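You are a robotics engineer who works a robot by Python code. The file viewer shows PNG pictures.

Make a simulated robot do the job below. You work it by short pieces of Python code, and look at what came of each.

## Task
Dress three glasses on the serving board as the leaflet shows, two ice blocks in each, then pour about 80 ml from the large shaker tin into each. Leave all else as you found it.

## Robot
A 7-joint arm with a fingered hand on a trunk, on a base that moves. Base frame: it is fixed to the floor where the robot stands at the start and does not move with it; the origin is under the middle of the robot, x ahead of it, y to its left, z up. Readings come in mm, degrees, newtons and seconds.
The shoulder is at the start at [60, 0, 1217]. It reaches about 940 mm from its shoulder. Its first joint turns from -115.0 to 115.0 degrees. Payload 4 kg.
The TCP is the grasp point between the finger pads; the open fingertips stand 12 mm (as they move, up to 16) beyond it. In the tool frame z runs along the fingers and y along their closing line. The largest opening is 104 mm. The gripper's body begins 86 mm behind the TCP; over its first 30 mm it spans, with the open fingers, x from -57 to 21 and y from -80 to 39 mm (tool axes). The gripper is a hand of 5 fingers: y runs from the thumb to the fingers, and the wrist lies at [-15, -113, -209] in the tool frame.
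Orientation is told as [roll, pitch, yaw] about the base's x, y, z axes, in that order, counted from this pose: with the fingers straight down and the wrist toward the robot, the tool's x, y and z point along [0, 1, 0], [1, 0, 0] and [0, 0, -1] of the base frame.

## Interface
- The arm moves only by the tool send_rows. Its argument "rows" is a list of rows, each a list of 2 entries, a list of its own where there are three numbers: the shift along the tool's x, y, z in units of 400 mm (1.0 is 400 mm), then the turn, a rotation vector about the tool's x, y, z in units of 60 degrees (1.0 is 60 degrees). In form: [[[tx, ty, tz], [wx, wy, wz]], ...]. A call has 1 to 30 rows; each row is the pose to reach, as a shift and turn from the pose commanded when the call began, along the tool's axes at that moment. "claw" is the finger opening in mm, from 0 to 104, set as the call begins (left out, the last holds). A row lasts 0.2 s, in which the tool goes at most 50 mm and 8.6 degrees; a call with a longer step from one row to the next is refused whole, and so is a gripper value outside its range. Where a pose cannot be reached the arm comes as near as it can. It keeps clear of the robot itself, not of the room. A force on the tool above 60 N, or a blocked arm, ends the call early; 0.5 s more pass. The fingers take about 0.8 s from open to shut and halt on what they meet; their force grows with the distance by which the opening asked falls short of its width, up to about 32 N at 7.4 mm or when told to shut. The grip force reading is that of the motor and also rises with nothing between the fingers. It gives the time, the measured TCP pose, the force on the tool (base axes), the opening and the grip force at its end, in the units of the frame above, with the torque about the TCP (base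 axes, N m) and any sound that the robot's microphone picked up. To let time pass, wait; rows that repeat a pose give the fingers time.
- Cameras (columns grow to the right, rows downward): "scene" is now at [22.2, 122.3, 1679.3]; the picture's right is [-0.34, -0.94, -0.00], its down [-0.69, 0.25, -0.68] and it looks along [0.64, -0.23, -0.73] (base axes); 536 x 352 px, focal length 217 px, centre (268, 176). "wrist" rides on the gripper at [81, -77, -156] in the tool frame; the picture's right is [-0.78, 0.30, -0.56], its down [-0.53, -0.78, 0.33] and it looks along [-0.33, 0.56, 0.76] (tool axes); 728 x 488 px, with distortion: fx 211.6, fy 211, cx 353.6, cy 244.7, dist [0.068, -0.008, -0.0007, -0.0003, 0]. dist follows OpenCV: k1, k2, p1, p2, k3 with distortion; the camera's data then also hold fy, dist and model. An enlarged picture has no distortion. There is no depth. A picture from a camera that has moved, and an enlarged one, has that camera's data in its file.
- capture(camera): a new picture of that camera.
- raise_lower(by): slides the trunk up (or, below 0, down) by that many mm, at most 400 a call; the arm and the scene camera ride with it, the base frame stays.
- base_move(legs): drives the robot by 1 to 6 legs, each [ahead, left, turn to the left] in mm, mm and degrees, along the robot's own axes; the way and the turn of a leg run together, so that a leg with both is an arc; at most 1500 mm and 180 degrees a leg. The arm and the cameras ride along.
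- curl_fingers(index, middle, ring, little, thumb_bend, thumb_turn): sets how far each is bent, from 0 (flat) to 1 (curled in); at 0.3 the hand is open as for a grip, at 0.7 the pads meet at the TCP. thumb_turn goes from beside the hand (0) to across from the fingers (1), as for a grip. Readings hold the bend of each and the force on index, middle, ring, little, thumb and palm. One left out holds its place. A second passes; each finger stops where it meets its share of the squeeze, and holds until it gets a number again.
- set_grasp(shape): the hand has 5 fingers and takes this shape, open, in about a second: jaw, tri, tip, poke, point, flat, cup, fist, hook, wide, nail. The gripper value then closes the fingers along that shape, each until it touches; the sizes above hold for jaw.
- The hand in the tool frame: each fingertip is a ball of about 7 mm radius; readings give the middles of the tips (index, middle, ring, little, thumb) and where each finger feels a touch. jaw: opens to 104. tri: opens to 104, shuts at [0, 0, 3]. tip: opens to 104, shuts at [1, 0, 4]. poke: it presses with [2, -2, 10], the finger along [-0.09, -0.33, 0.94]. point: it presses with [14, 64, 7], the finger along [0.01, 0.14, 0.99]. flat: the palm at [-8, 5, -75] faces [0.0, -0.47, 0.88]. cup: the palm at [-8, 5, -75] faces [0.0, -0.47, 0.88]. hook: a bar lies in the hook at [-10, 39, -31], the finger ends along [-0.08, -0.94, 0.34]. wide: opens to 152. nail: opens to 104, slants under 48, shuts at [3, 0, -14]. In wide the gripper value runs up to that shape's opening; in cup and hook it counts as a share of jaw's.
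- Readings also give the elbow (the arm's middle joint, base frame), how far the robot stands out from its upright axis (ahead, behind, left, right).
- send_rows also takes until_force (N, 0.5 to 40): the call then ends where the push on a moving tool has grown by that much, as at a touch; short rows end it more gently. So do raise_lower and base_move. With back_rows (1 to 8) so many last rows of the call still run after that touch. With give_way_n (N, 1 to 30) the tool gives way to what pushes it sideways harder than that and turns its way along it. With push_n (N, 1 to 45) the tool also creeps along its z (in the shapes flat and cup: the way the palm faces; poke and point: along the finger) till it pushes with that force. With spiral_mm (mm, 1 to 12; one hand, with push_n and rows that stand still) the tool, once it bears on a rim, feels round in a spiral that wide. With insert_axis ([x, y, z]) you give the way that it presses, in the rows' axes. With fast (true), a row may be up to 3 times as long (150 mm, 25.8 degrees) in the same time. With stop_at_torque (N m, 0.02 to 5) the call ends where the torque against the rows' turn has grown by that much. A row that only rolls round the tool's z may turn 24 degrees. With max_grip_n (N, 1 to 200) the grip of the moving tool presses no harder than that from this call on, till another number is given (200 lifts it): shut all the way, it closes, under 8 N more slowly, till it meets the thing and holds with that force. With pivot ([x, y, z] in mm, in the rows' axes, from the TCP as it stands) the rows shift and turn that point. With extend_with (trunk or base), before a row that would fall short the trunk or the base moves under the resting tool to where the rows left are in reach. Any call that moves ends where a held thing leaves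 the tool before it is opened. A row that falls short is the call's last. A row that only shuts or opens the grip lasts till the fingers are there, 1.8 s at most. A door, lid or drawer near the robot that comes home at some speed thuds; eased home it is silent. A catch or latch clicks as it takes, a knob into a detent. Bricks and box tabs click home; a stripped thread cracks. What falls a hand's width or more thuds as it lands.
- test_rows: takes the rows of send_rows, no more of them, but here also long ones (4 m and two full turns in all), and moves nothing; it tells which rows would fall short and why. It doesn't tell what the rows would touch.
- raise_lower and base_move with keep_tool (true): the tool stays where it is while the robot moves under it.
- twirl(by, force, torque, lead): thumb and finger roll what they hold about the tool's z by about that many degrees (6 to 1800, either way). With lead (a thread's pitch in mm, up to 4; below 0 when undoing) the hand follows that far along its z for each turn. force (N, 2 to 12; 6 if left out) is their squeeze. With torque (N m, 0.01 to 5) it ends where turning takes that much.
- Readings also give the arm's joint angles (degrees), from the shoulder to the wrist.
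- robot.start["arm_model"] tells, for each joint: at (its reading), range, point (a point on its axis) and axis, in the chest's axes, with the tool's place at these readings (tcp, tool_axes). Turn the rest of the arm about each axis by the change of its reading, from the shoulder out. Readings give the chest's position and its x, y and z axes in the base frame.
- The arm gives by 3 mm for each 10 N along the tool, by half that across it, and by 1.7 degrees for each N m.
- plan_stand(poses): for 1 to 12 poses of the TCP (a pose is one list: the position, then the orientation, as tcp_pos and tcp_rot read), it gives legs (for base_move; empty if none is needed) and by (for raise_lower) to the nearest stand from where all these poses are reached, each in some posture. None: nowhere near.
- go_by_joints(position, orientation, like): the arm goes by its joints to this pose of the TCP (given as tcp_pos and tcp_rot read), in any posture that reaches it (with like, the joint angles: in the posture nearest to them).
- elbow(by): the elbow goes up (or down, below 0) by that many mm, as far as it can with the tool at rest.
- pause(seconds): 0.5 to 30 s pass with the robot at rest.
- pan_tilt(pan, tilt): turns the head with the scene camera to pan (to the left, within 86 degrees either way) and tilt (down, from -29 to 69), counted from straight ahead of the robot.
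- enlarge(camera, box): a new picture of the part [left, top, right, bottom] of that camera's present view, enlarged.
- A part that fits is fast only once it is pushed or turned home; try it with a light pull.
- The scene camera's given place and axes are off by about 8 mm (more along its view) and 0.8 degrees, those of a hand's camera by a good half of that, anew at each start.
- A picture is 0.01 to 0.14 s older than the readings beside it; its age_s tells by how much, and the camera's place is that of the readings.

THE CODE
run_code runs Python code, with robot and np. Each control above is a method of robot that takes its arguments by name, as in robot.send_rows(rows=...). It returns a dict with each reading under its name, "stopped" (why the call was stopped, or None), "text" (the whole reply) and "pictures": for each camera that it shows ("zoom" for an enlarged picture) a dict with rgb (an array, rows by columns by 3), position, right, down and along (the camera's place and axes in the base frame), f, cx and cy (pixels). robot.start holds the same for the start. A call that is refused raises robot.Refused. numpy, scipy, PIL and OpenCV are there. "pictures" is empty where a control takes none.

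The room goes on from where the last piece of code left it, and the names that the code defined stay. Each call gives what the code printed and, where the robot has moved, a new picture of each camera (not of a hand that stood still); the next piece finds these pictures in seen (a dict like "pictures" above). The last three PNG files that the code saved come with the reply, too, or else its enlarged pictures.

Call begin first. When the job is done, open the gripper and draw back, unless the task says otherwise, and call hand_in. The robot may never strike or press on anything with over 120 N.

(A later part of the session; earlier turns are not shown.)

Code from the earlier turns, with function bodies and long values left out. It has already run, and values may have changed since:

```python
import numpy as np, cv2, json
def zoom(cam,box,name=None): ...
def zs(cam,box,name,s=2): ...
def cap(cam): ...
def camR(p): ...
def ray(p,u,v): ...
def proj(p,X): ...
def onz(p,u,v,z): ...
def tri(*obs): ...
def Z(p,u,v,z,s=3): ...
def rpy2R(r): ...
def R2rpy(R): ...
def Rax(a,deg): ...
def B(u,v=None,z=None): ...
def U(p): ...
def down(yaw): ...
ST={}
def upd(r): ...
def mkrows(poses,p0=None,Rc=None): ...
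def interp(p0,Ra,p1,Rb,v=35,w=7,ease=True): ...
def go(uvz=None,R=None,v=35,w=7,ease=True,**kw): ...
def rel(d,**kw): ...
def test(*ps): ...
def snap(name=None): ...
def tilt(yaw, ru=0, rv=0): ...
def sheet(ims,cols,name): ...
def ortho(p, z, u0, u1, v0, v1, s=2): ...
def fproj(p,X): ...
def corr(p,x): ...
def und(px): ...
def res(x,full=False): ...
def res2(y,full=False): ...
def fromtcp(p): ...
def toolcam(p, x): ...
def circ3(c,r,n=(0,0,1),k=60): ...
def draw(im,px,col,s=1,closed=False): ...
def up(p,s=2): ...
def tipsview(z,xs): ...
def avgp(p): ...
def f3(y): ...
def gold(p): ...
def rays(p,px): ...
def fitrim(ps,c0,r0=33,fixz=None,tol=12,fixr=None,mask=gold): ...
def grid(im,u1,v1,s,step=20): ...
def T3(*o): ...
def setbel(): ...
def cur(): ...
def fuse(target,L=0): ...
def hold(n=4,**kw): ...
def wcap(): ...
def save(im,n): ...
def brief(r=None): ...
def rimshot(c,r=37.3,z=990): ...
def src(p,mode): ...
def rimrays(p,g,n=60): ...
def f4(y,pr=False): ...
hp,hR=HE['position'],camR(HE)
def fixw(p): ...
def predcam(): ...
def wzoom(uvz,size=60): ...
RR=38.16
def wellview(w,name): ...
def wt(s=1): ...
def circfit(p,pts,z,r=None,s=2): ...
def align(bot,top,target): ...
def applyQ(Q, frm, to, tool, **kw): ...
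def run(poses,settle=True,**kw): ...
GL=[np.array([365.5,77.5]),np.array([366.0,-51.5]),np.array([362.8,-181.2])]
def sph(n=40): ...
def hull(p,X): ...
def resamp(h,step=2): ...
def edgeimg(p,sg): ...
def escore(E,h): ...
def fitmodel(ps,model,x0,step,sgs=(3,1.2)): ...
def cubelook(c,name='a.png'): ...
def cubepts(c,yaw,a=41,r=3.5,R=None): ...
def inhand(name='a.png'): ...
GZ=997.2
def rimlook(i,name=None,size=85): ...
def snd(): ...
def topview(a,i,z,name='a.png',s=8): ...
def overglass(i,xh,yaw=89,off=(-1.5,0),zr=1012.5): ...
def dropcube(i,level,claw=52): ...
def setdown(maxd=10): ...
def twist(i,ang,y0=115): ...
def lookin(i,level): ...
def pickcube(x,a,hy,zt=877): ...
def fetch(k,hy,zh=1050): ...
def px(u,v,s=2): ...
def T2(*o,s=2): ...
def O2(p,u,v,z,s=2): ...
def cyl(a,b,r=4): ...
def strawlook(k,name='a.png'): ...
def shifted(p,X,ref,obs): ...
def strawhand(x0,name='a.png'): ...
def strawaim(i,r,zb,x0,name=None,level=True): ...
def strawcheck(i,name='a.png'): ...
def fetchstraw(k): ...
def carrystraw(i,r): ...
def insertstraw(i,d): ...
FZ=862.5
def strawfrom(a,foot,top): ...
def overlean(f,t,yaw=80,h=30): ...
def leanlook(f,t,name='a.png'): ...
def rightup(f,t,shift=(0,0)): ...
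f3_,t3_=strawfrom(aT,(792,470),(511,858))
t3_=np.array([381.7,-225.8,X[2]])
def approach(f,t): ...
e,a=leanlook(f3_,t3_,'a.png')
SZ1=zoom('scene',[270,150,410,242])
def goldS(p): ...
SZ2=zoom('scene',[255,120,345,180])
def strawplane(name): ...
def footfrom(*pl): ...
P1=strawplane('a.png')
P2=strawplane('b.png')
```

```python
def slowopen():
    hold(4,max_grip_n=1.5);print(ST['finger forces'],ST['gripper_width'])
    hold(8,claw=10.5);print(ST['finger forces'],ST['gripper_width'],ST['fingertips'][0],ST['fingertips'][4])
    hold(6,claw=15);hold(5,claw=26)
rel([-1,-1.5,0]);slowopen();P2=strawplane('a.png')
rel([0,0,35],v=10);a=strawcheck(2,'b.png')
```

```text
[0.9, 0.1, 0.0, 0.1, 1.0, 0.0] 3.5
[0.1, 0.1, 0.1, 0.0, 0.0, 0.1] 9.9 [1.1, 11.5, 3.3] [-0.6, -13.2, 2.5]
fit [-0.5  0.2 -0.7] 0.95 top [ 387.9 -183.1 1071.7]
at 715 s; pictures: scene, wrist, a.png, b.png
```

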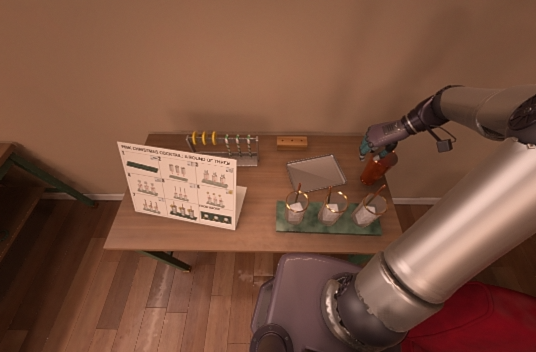

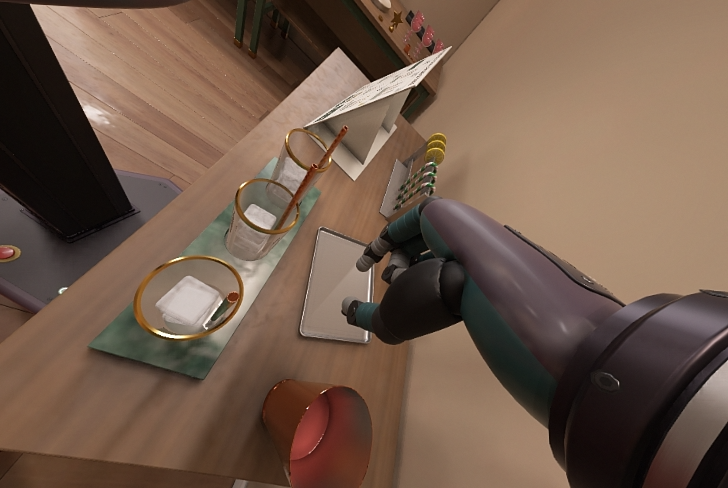

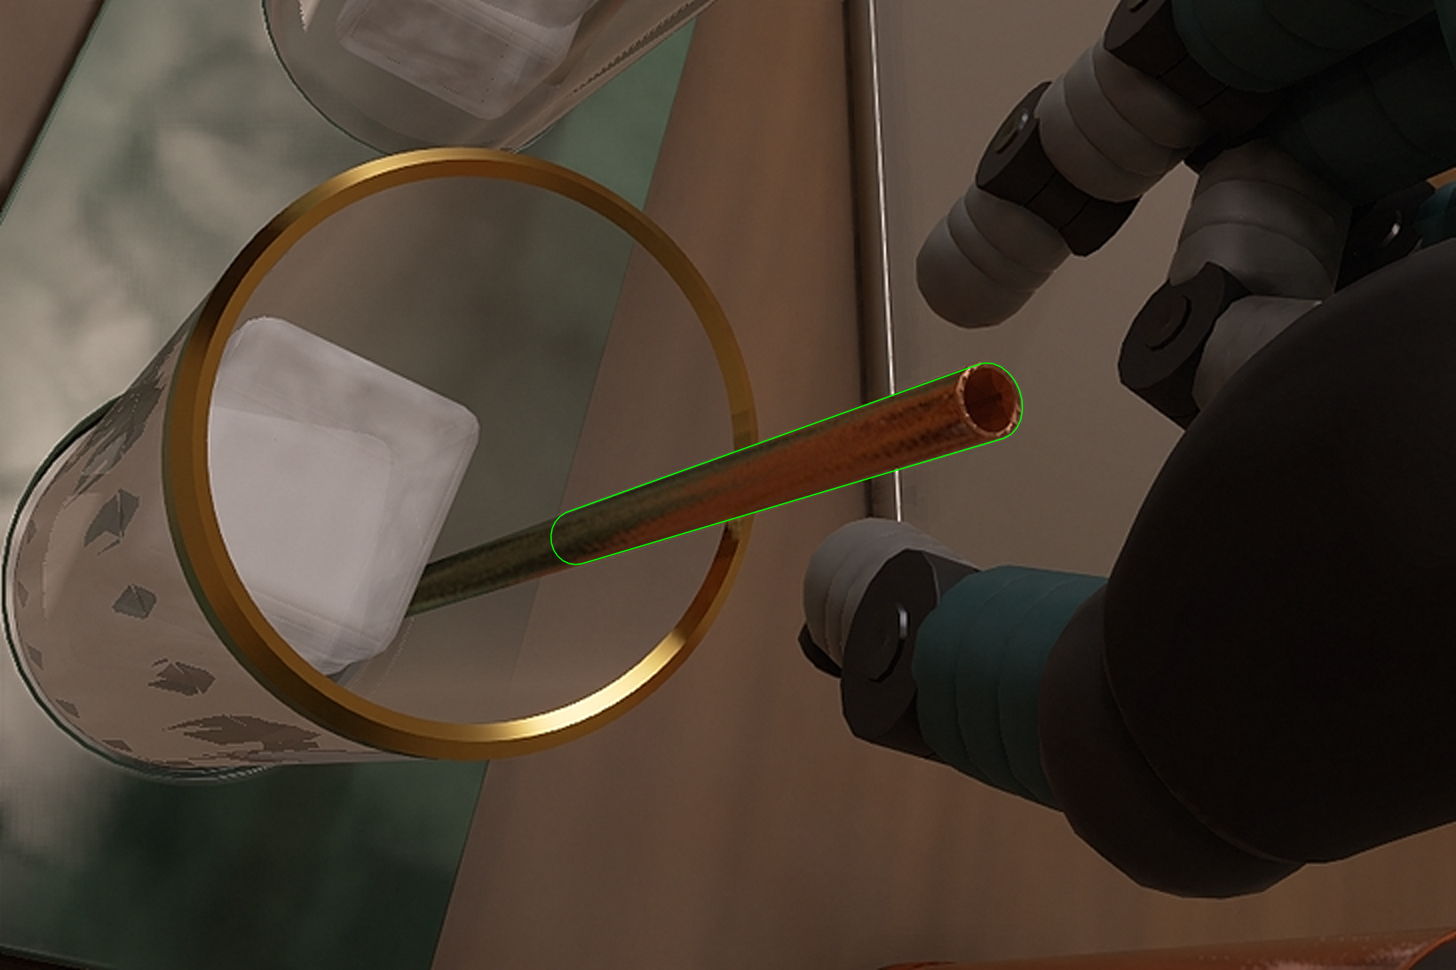

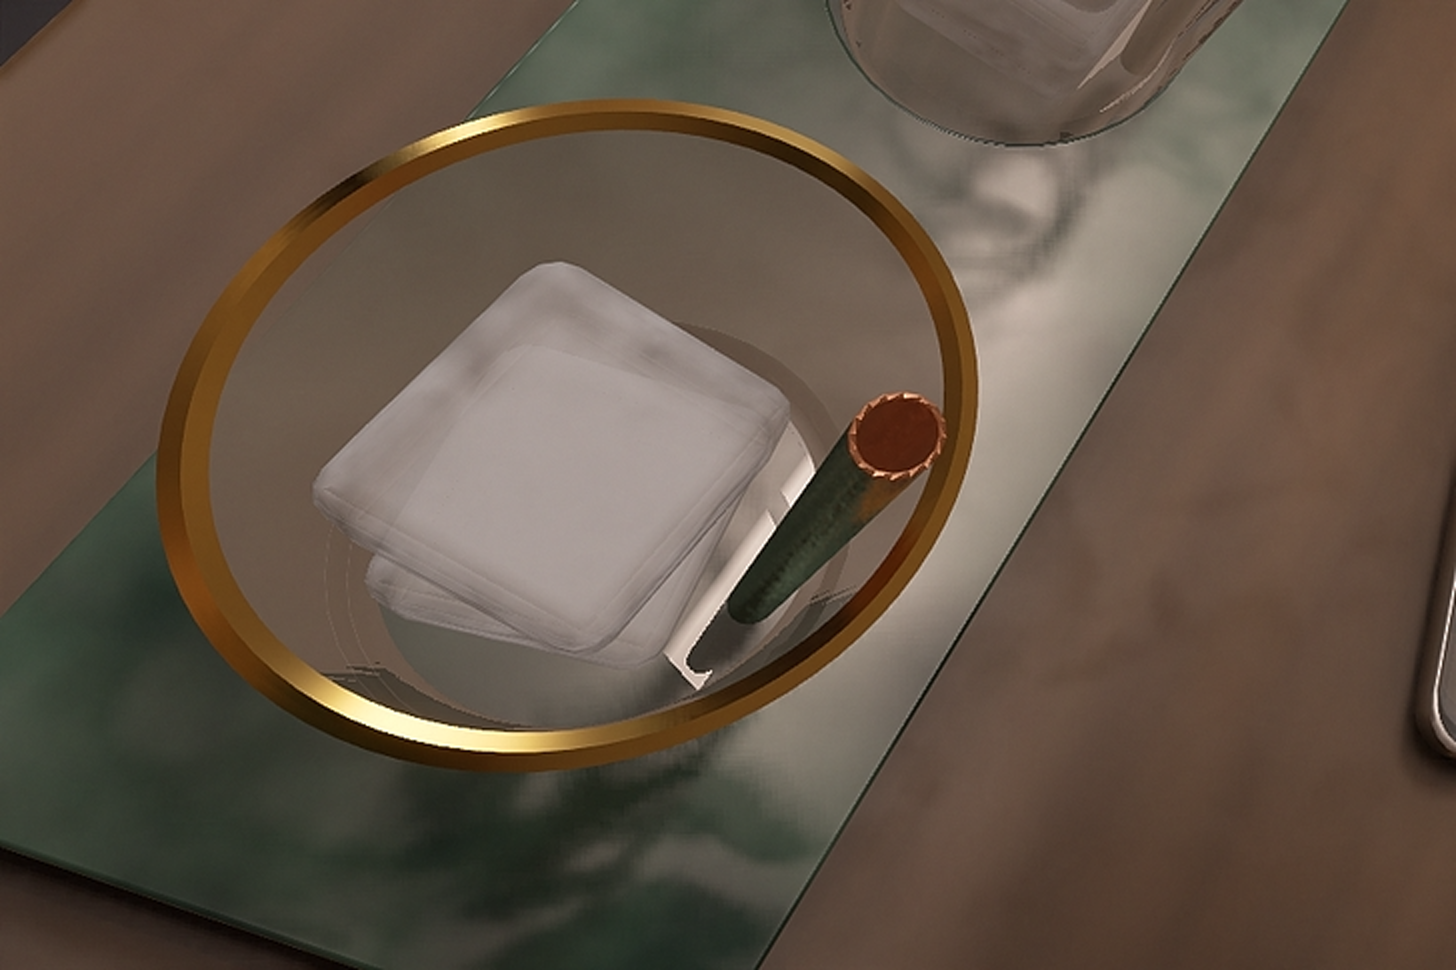

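```python
go([470,-100,1120]);aT=strawcheck(1)
```

```text
at 719 s; pictures: scene, wrist, a.png
```

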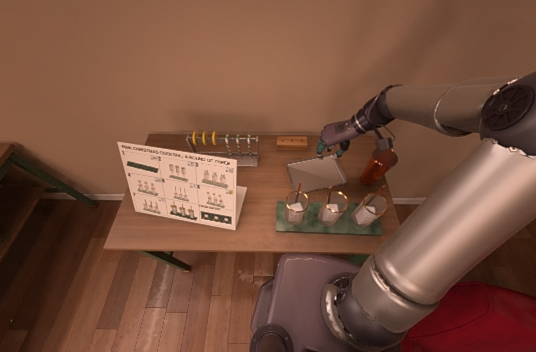

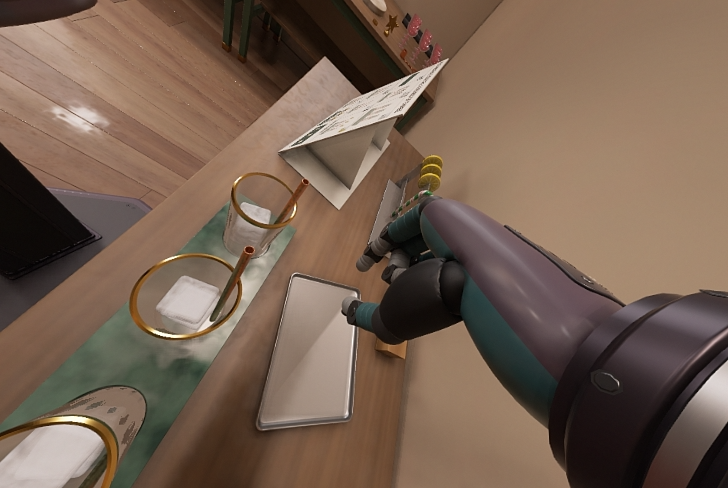

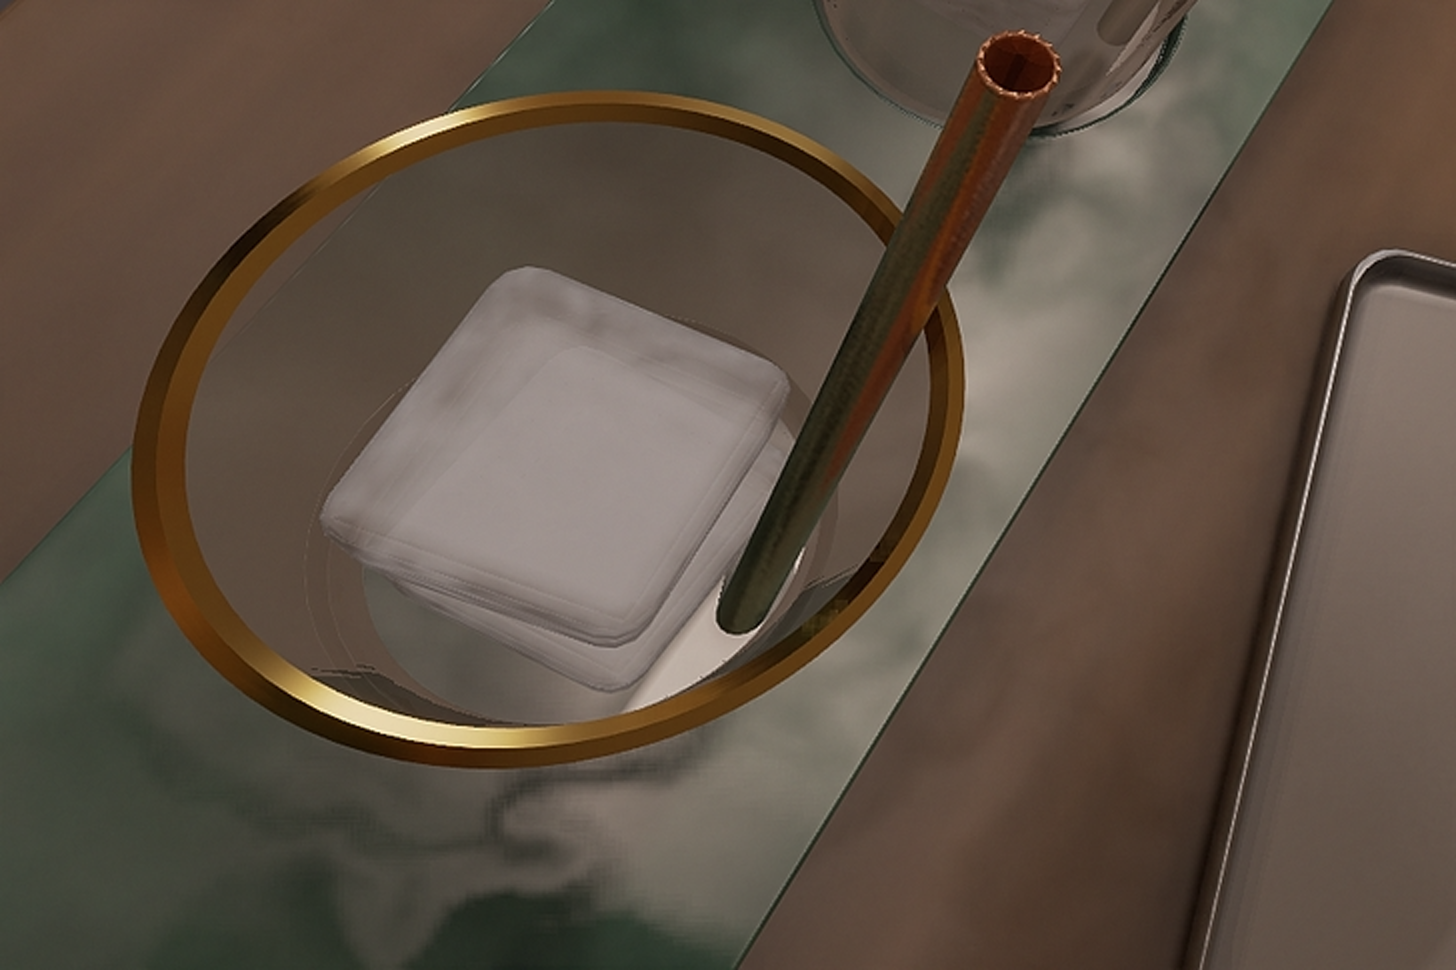

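```python
f2_,t2_=strawfrom(aT,(740,613),(1019,66));print(f2_,t2_,fitrim([aT],[*GL[1],GZ],RR,fixz=GZ,fixr=RR)[0])
print(test(([430,-30,1125],down(40)),([t2_[0],t2_[1],1115],tilt(14,-10,-2)),([t2_[0],t2_[1],1060],tilt(14,-10,-2)),([393,-57,1064],down(14))))
go([430,-30,1125],down(40));ax=overlean(f2_,t2_,yaw=14,h=28);brief();e,a=leanlook(f2_,t2_)
```

```text
[392.4 -56.1 863. ] [ 383.3  -17.3 1069.2] [365.  -52.  997.2  38.2]
every row is in reach
fingertips at the last pose, as now bent (base frame): [[413.0, 49.0, 1059.0], [396.0, 31.0, 1110.0], [400.0, 15.0, 1118.0], [405.0, 4.0, 1125.0], [376.0, 30.0, 1060.0]]
t 725.6 stop None uvz [ 382.1  -13.5 1096. ] bel [ 382.1  -12.4 1096.6] rpyT [-11.1  -0.1  14.1] F [-0.1, -1.4, 0.4] w 27.5 ff [0.0, 0.0, 0.0, 0.0, 0.0, 0.1] J [13, -4, 25, 143, 40, 4, -58] elb [  35.   -3. 1566.] []
top [384.1 -17.9  -9.2   6. ] 0.88 in tool [ 0.1  1.2 27.5]
at 726 s; pictures: scene, wrist, a.png
```

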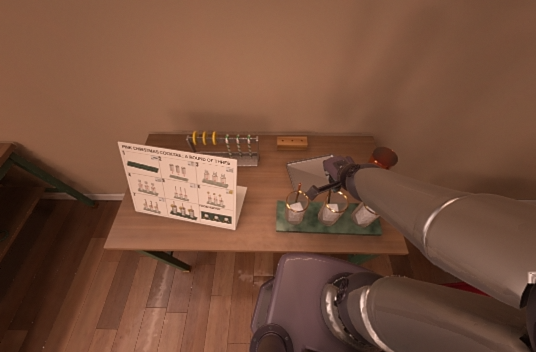

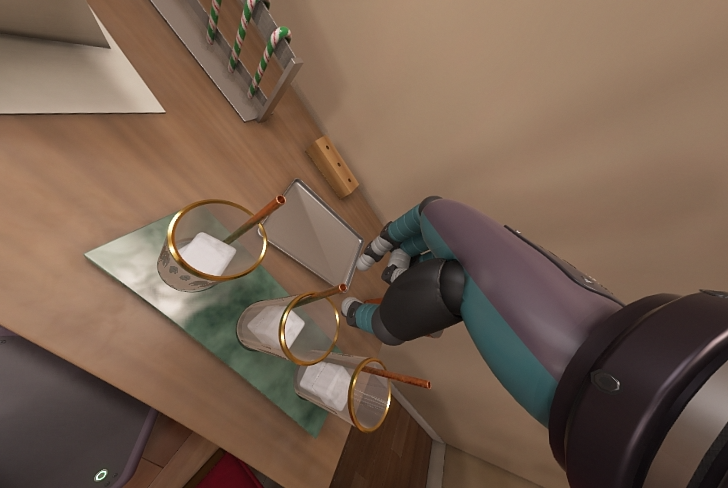

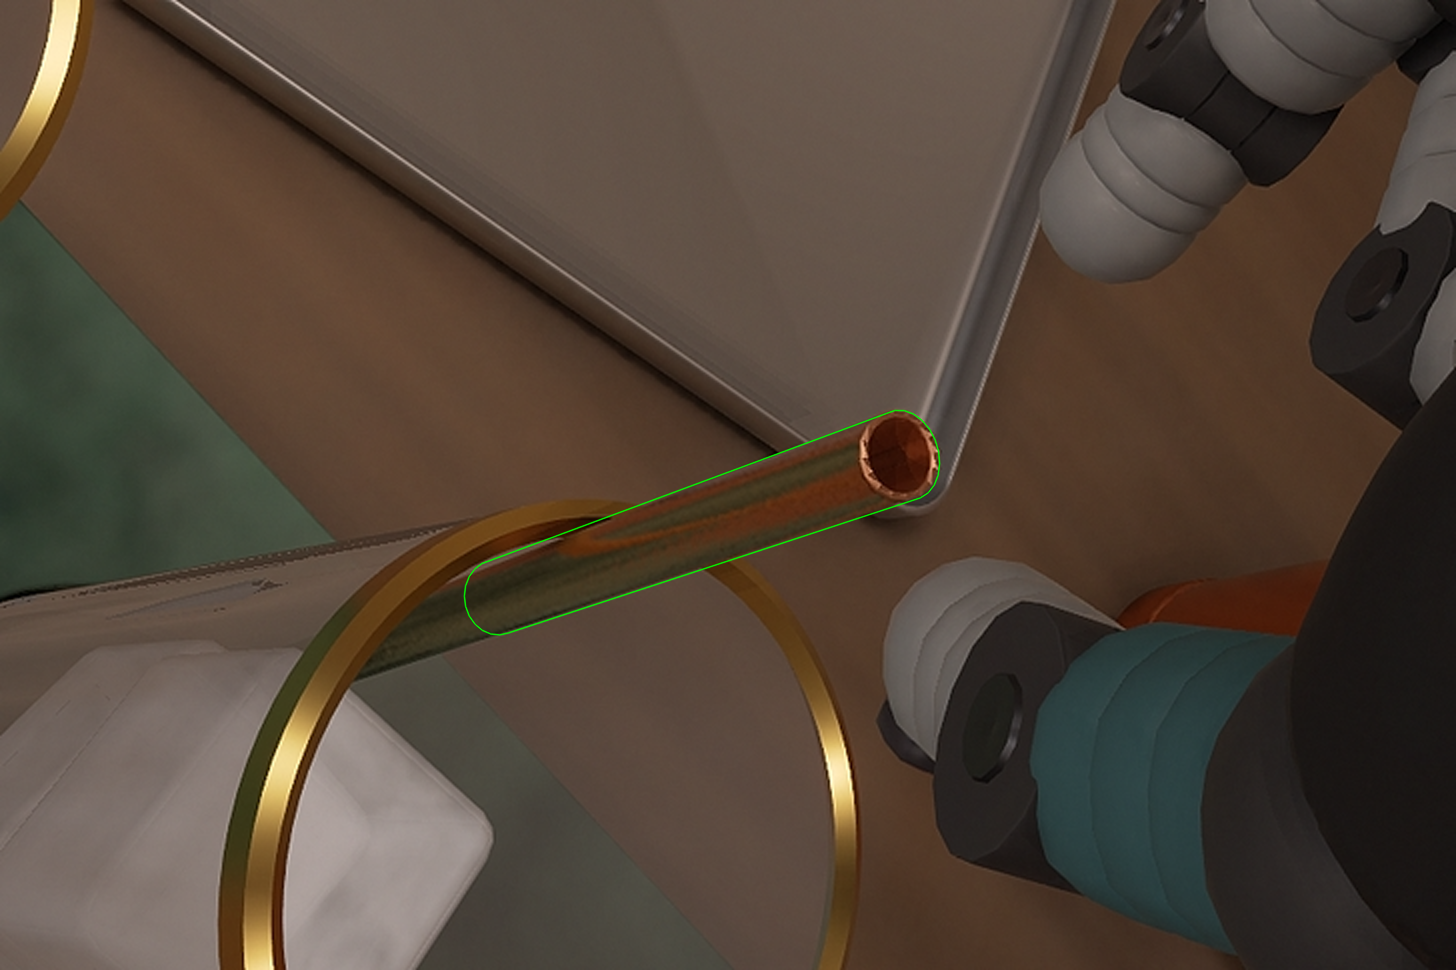

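```python
X,er=T2((aT,1019,66),(a,899,455));print(X,er)
t2_=X.copy();approach(f2_,t2_)
hold(8,claw=0,max_grip_n=5);brief()
e,a=leanlook(f2_,t2_,'a.png')
if min(ST['finger forces'][0],ST['finger forces'][4])>2 and abs(e[1])<3:
    z0=cur()[0][2]
    go([393,-56,z0+3.2],down(14),v=3,w=1.2);upd(robot.pause(seconds=.5));brief()
    r=rel([0,0,-4],v=1,ease=False,until_force=1.3);brief()
    P1=strawplane('b.png')
    go(None,down(85),w=4);upd(robot.pause(seconds=.5));brief()
    P2=strawplane('c.png');print('foot',footfrom(P1,P2))
```

```text
[ 383.3  -17.3 1069.4] [0.1 0.1]
top [384.  -17.7  -5.3   3. ] 0.89 in tool [ 0.2  1.3 27.3]
top [383.8 -18.5  -4.    2.7] 0.86 in tool [-0.5 -1.7 -8.1]
top [384.8 -18.3   1.   -1.1] 0.91 in tool [ 0.7  0.9 -7.4]
t 732.9 stop None uvz [ 384.   -20.8 1062.8] bel [ 384.   -20.6 1062.3] rpyT [-11.1   0.1  14.1] F [-0.8, 0.1, 0.4] w 17.4 ff [0.0, 0.0, 0.1, 0.0, 0.1, 0.0] J [-33, 4, -22, 144, -24, -7, 5] elb [  82.   -8. 1568.] []
[[1.3, 14.1, 3.8], [-8.7, -4.0, -47.2], [-24.7, -7.0, -54.9], [-35.7, -7.9, -61.0], [-0.1, -16.0, 3.5]]
t 735.1 stop None uvz [ 384.   -20.8 1063. ] bel [ 384.   -20.6 1062.3] rpyT [-11.1   0.1  14.1] F [0.4, 0.5, -0.7] w 4.0 ff [4.7, 0.1, 0.0, 0.0, 4.8, 0.0] J [-33, 4, -22, 144, -24, -7, 5] elb [  82.   -8. 1568.] ['touch: [[1.8, 4.5, 3.9], -, -, -, [0.8, -4.1, 3.2]]']
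top [384.1 -18.    3.   -2.1] 0.83 in tool [ 1.2  0.3 -7.4]
t 740.4 stop None uvz [ 394.1  -55.8 1066.1] bel [ 393.2  -56.  1065.6] rpyT [-0.2 -0.2 13.9] F [0.6, -0.1, -0.3] w 3.6 ff [4.5, 0.1, 0.0, 0.0, 4.5, 0.0] J [-11, 8, -18, 139, -93, -22, 66] elb [ 107.  -15. 1567.] ['touch: [[1.7, 3.3, 3.9], -, -, -, [0.8, -3.5, 3.3]]']
STOPPED stopped in row 4: the force on the tool changed by as much as was asked; the commanded pos
t 741.7 stop stopped in row 4: the force on the tool changed by as much as was asked; the commanded pose now lies on the row's line, as far along as the tool got uvz [ 393.9  -56.2 1065.7] bel [ 393.9  -56.2 1065.7] rpyT [-0.2 -0.2 13.9] F [0.1, 1.2, 0.3] w 3.6 ff [4.7, 0.0, 0.0, 0.1, 4.7, 0.1] J [-11, 8, -18, 139, -93, -22, 65] elb [ 107.  -17. 1566.] ['touch: [[0.2, 3.8, 4.0], -, -, -, [1.4, -4.6, 3.1]]']
fit [1.  0.9 2.3] 0.86 top [ 393.7  -54.7 1072.2]
t 748.1 stop None uvz [ 395.7  -55.8 1063.6] bel [ 394.9  -55.9 1064.6] rpyT [-0.   0.1 84.9] F [0.9, -0.3, -0.9] w 3.8 ff [4.5, 0.0, 0.0, 0.0, 4.6, 0.0] J [-4, 25, -17, 115, -134, -66, 40] elb [ 205.  -43. 1533.] ['touch: [[1.9, 3.3, 3.7], -, -, -, [1.4, -4.3, 3.9]]']
fit [ 1.  -0.1  0.4] 0.88 top [ 393.5  -56.1 1071.3]
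foot [391.6 -58.7]
at 748 s; pictures: scene, wrist, a.png, b.png, c.png
```

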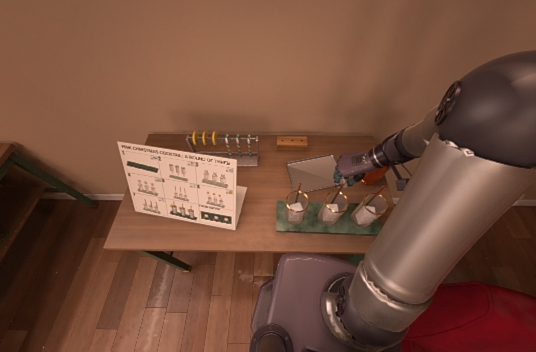

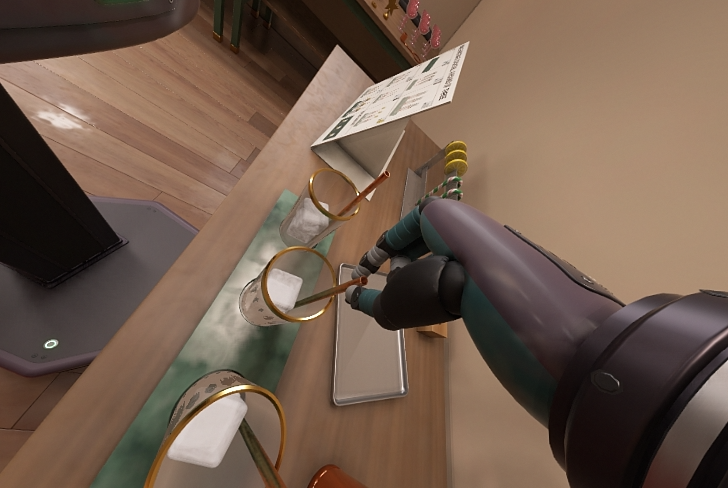

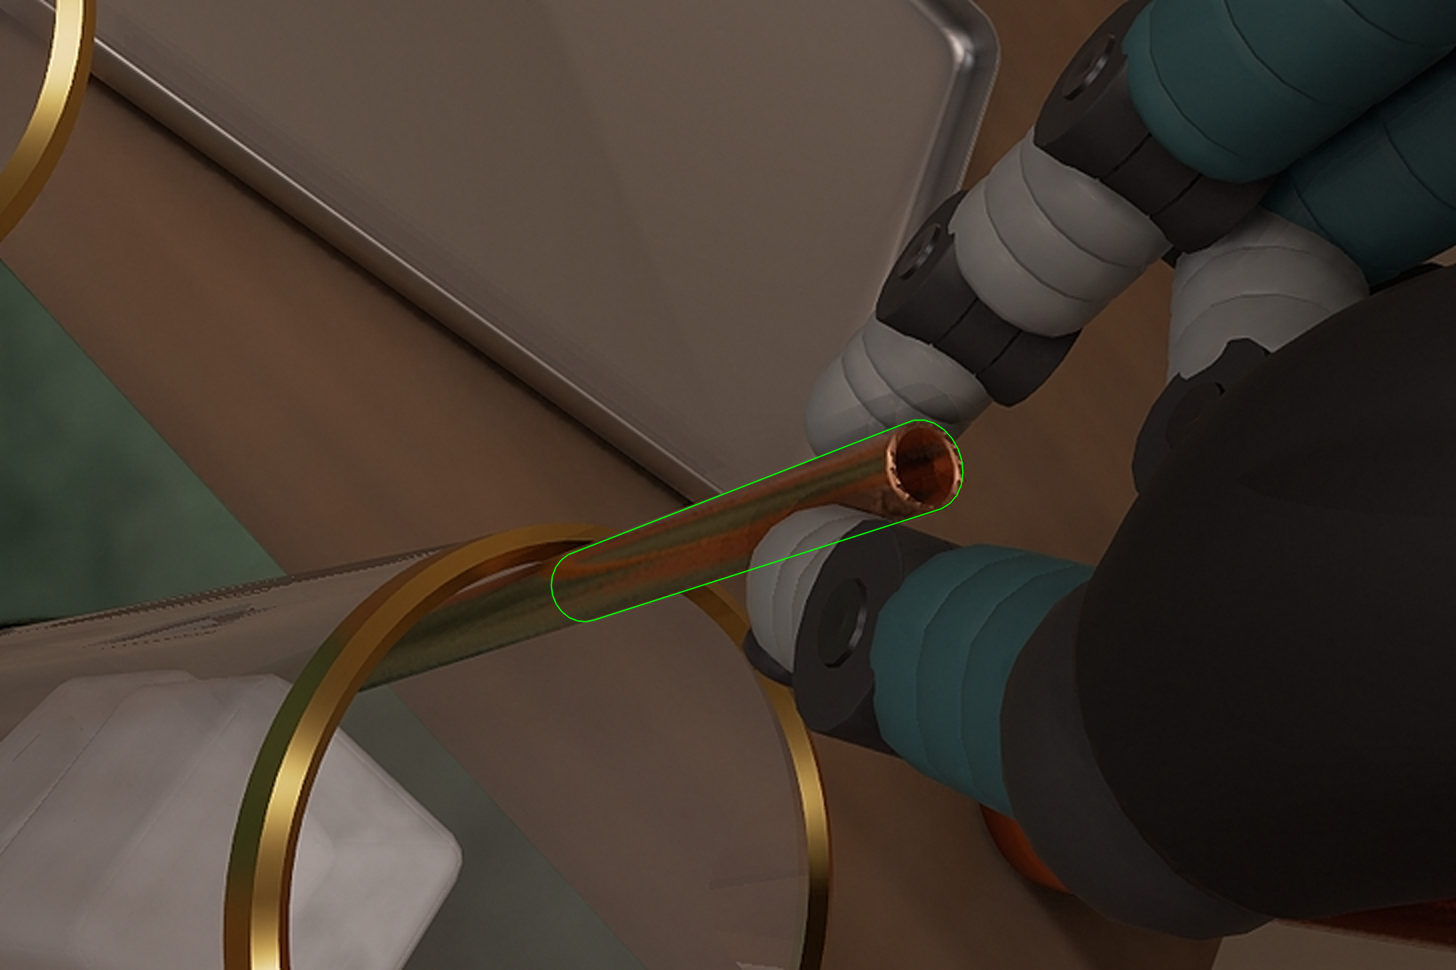

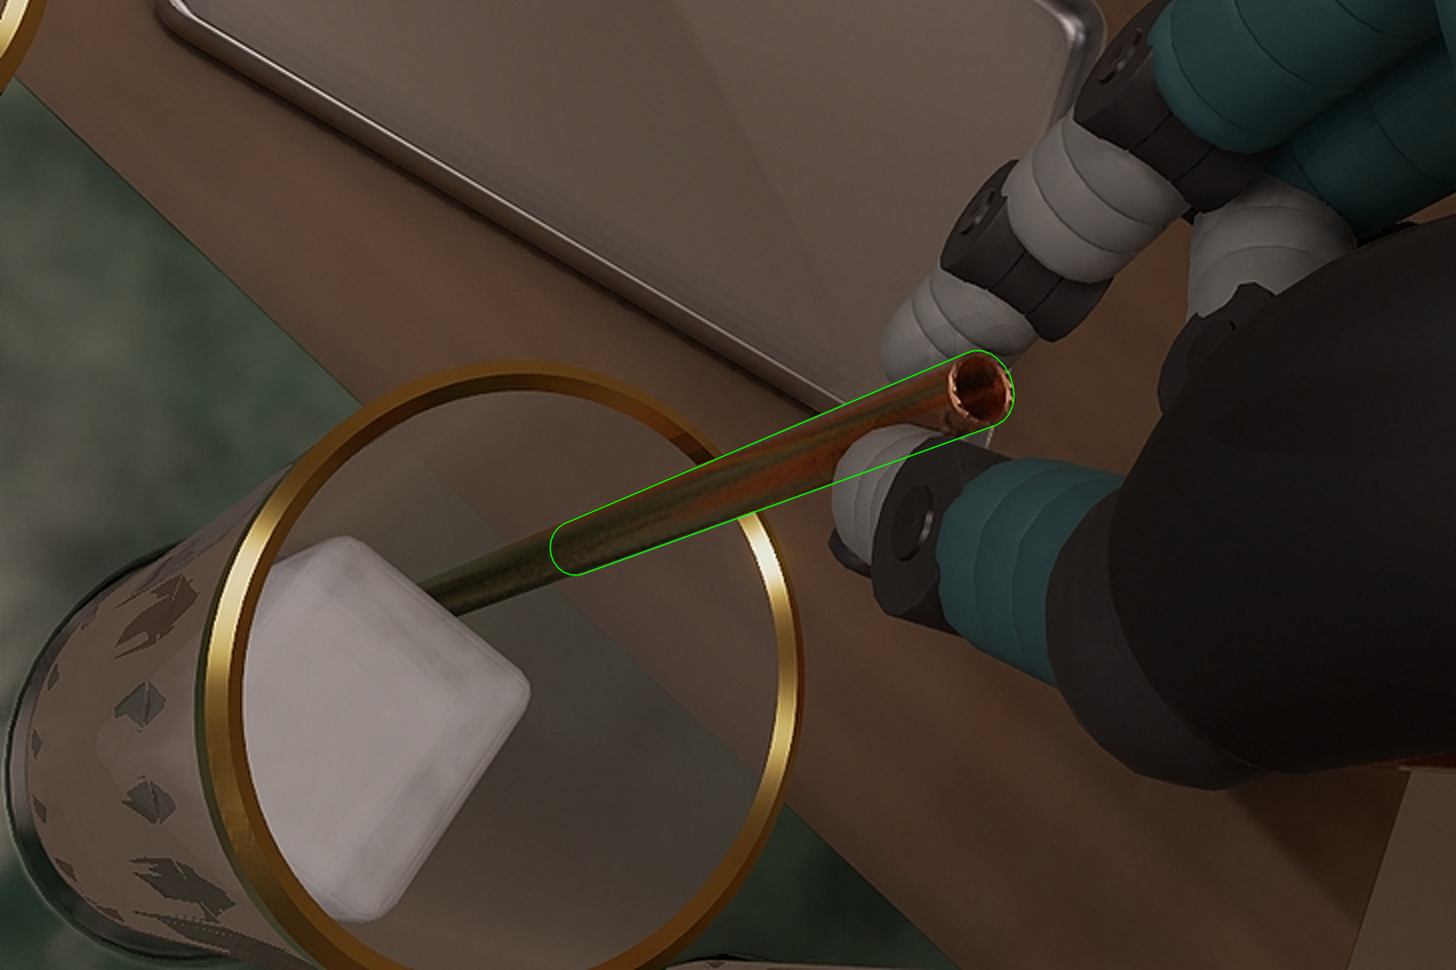

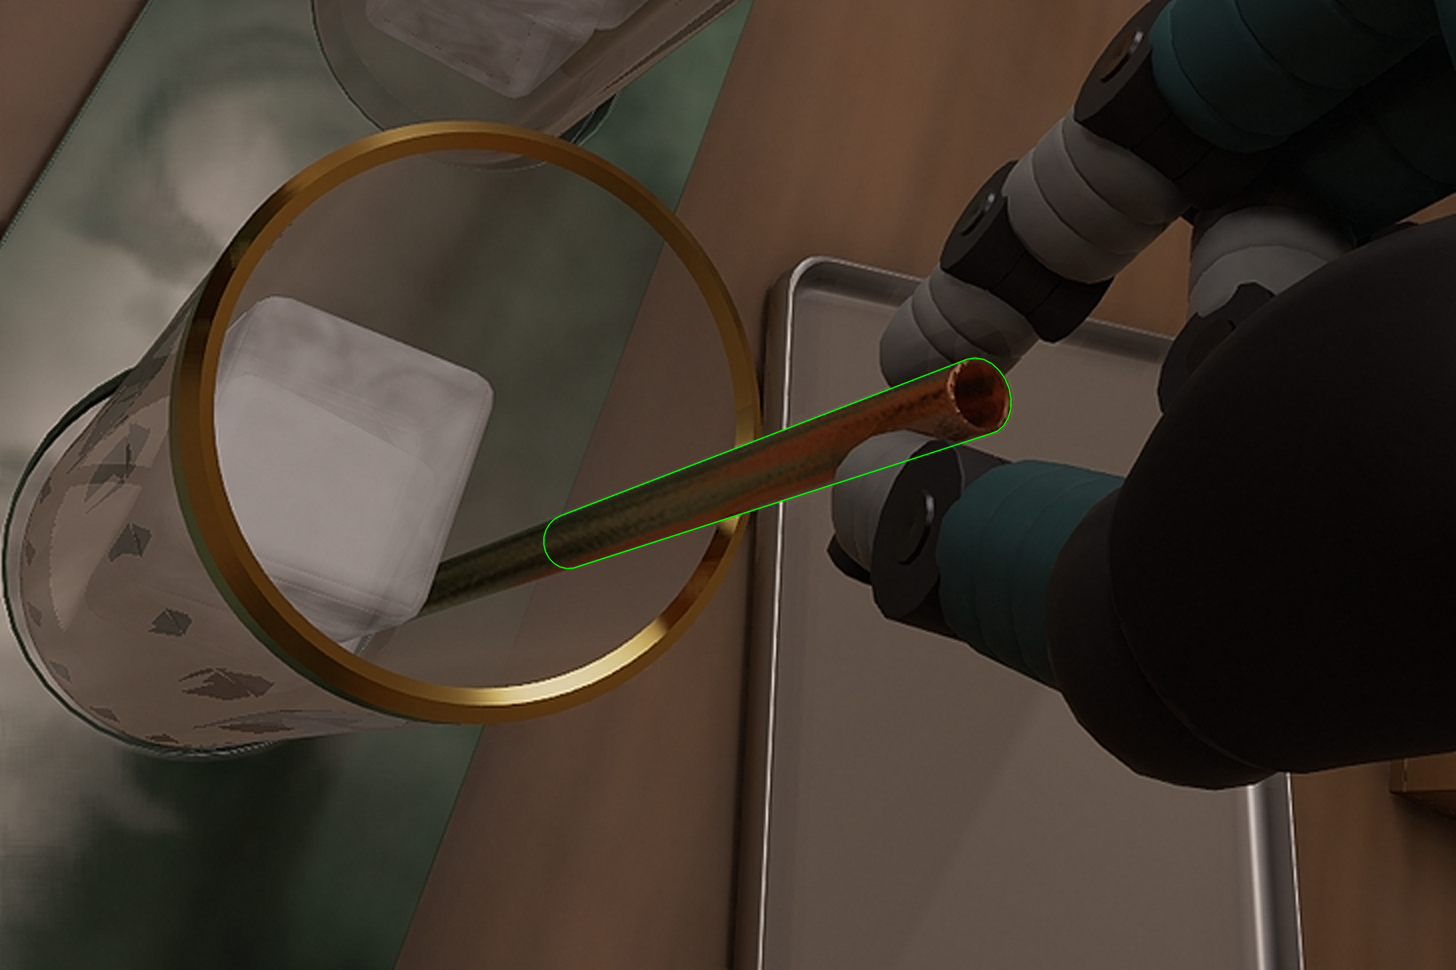

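```python
rel([-1.2,-1.5,0]);slowopen();P2=strawplane('a.png')
rel([0,0,40],v=10);a=strawcheck(1,'a.png')
go([560,120,1130],down(60));brief()
go([600,250,1120],down(50));brief()
R1=wzoom([660,430,980],150);save(up(R1),'b.png')
```

```text
[1.9, 0.1, 0.0, 0.1, 2.1, 0.0] 6.2
[0.1, 0.0, 0.0, 0.0, 0.0, 0.0] 11.3 [1.1, 13.2, 4.2] [-0.5, -13.4, 3.6]
fit [0.4 0.5 0.4] 0.96 top [ 392.1  -57.  1071.2]
t 762.2 stop None uvz [ 558.   122.2 1132. ] bel [ 559.5  120.5 1130.5] rpyT [ 0.4  0.  60.1] F [0.0, 0.3, 0.5] w 26.7 ff [0.0, 0.0, 0.0, 0.0, 0.0, 0.1] J [-29, 28, -15, 95, -126, -49, 89] elb [ 214.   28. 1525.] []
t 764.4 stop None uvz [ 598.6  252.4 1119.3] bel [ 599.7  250.6 1119.8] rpyT [ 0.3 -0.4 50.1] F [0.1, 0.0, 0.1] w 26.7 ff [0.1, 0.0, 0.0, 0.1, 0.0, 0.1] J [-44, 36, -16, 84, -130, -37, 114] elb [ 238.   91. 1498.] []
at 764 s; pictures: scene, wrist, a.png, b.png
```

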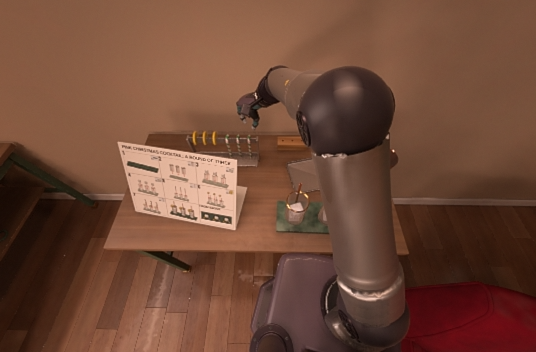

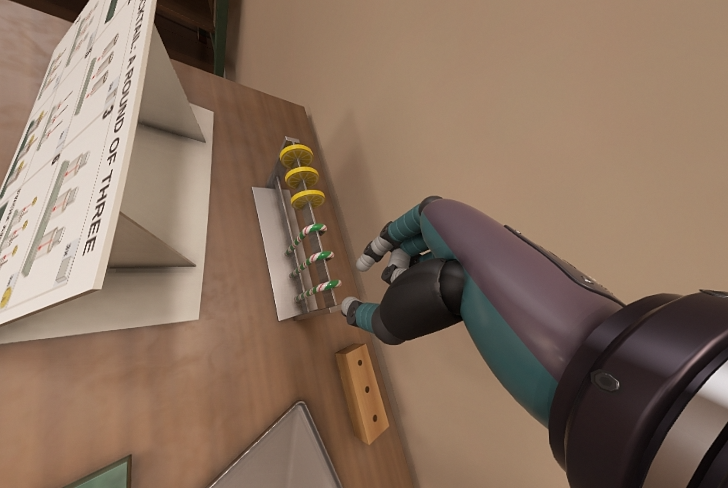

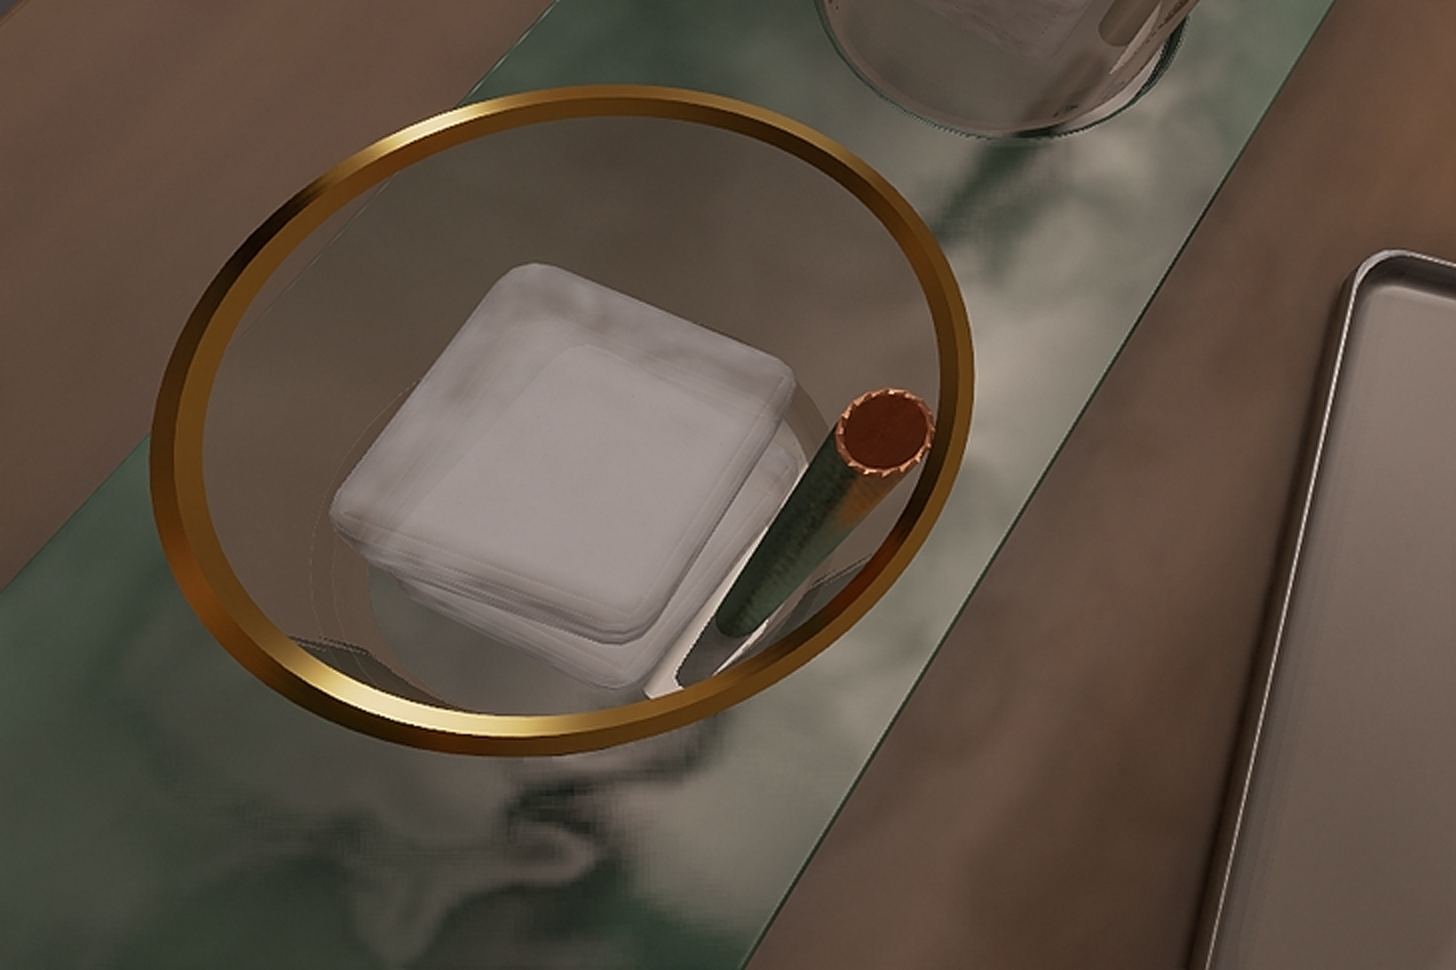

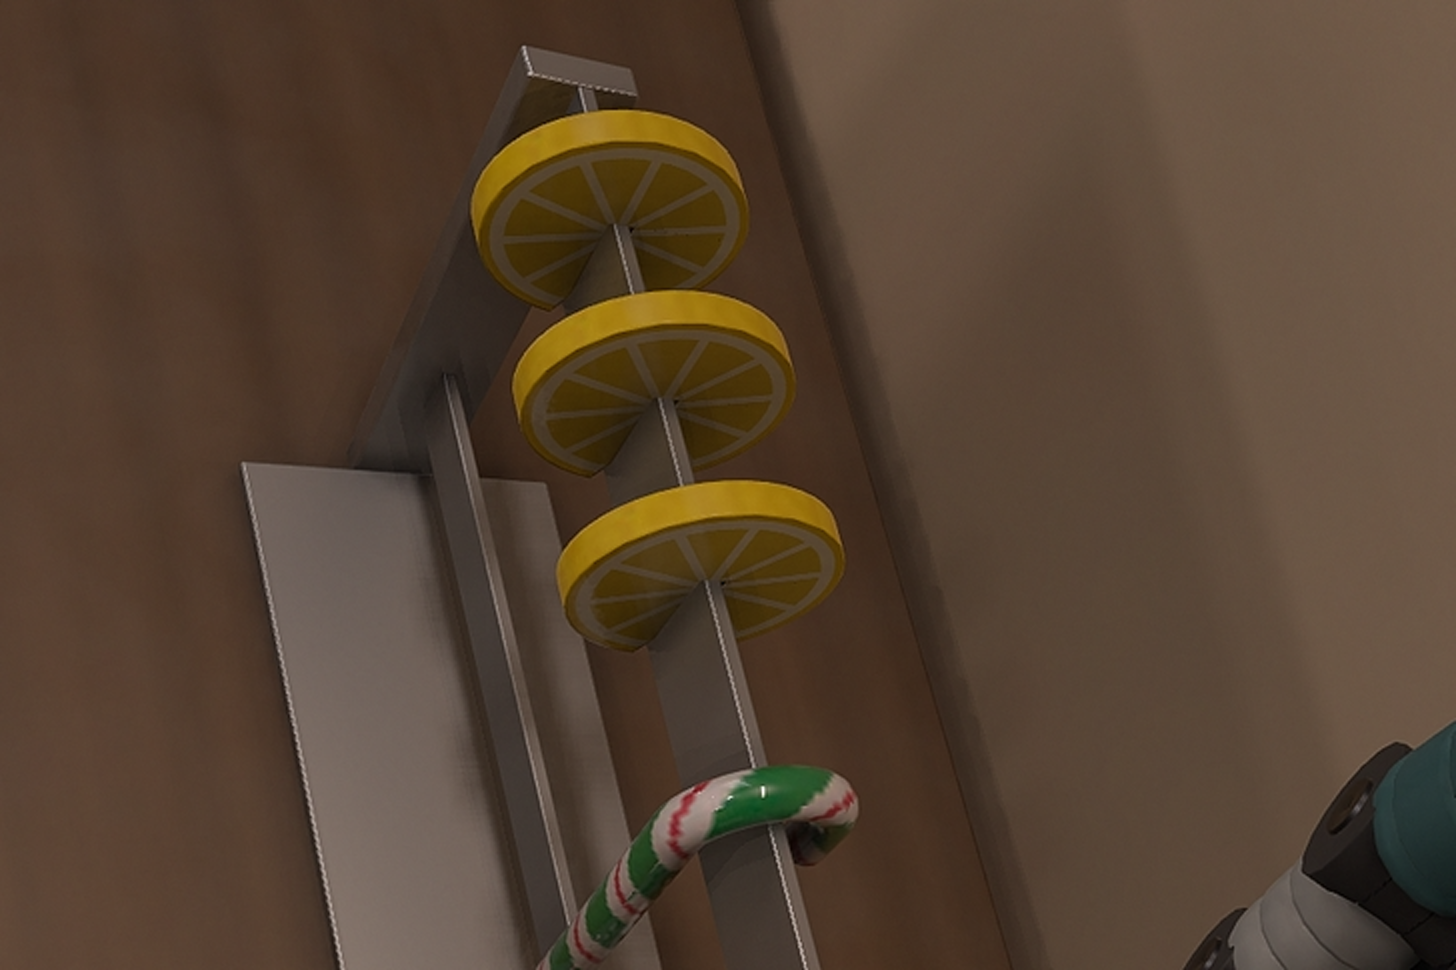

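```python
W1=wcap()
go([690,330,1100],down(55));brief();R2=wzoom([660,440,980],130);save(up(R2),'a.png');W2=wcap()
R3=wzoom([655,320,950],130);save(up(R3),'b.png')
```

```text
t 766.9 stop None uvz [ 688.8  330.2 1099.7] bel [ 689.7  330.  1099.9] rpyT [-0.1 -0.1 55. ] F [1.0, 0.4, -0.2] w 26.7 ff [0.0, 0.0, 0.2, 0.0, 0.0, 0.0] J [-45, 57, -19, 52, -132, -48, 124] elb [ 310.  136. 1409.] []
at 767 s; pictures: scene, wrist, a.png, b.png
```

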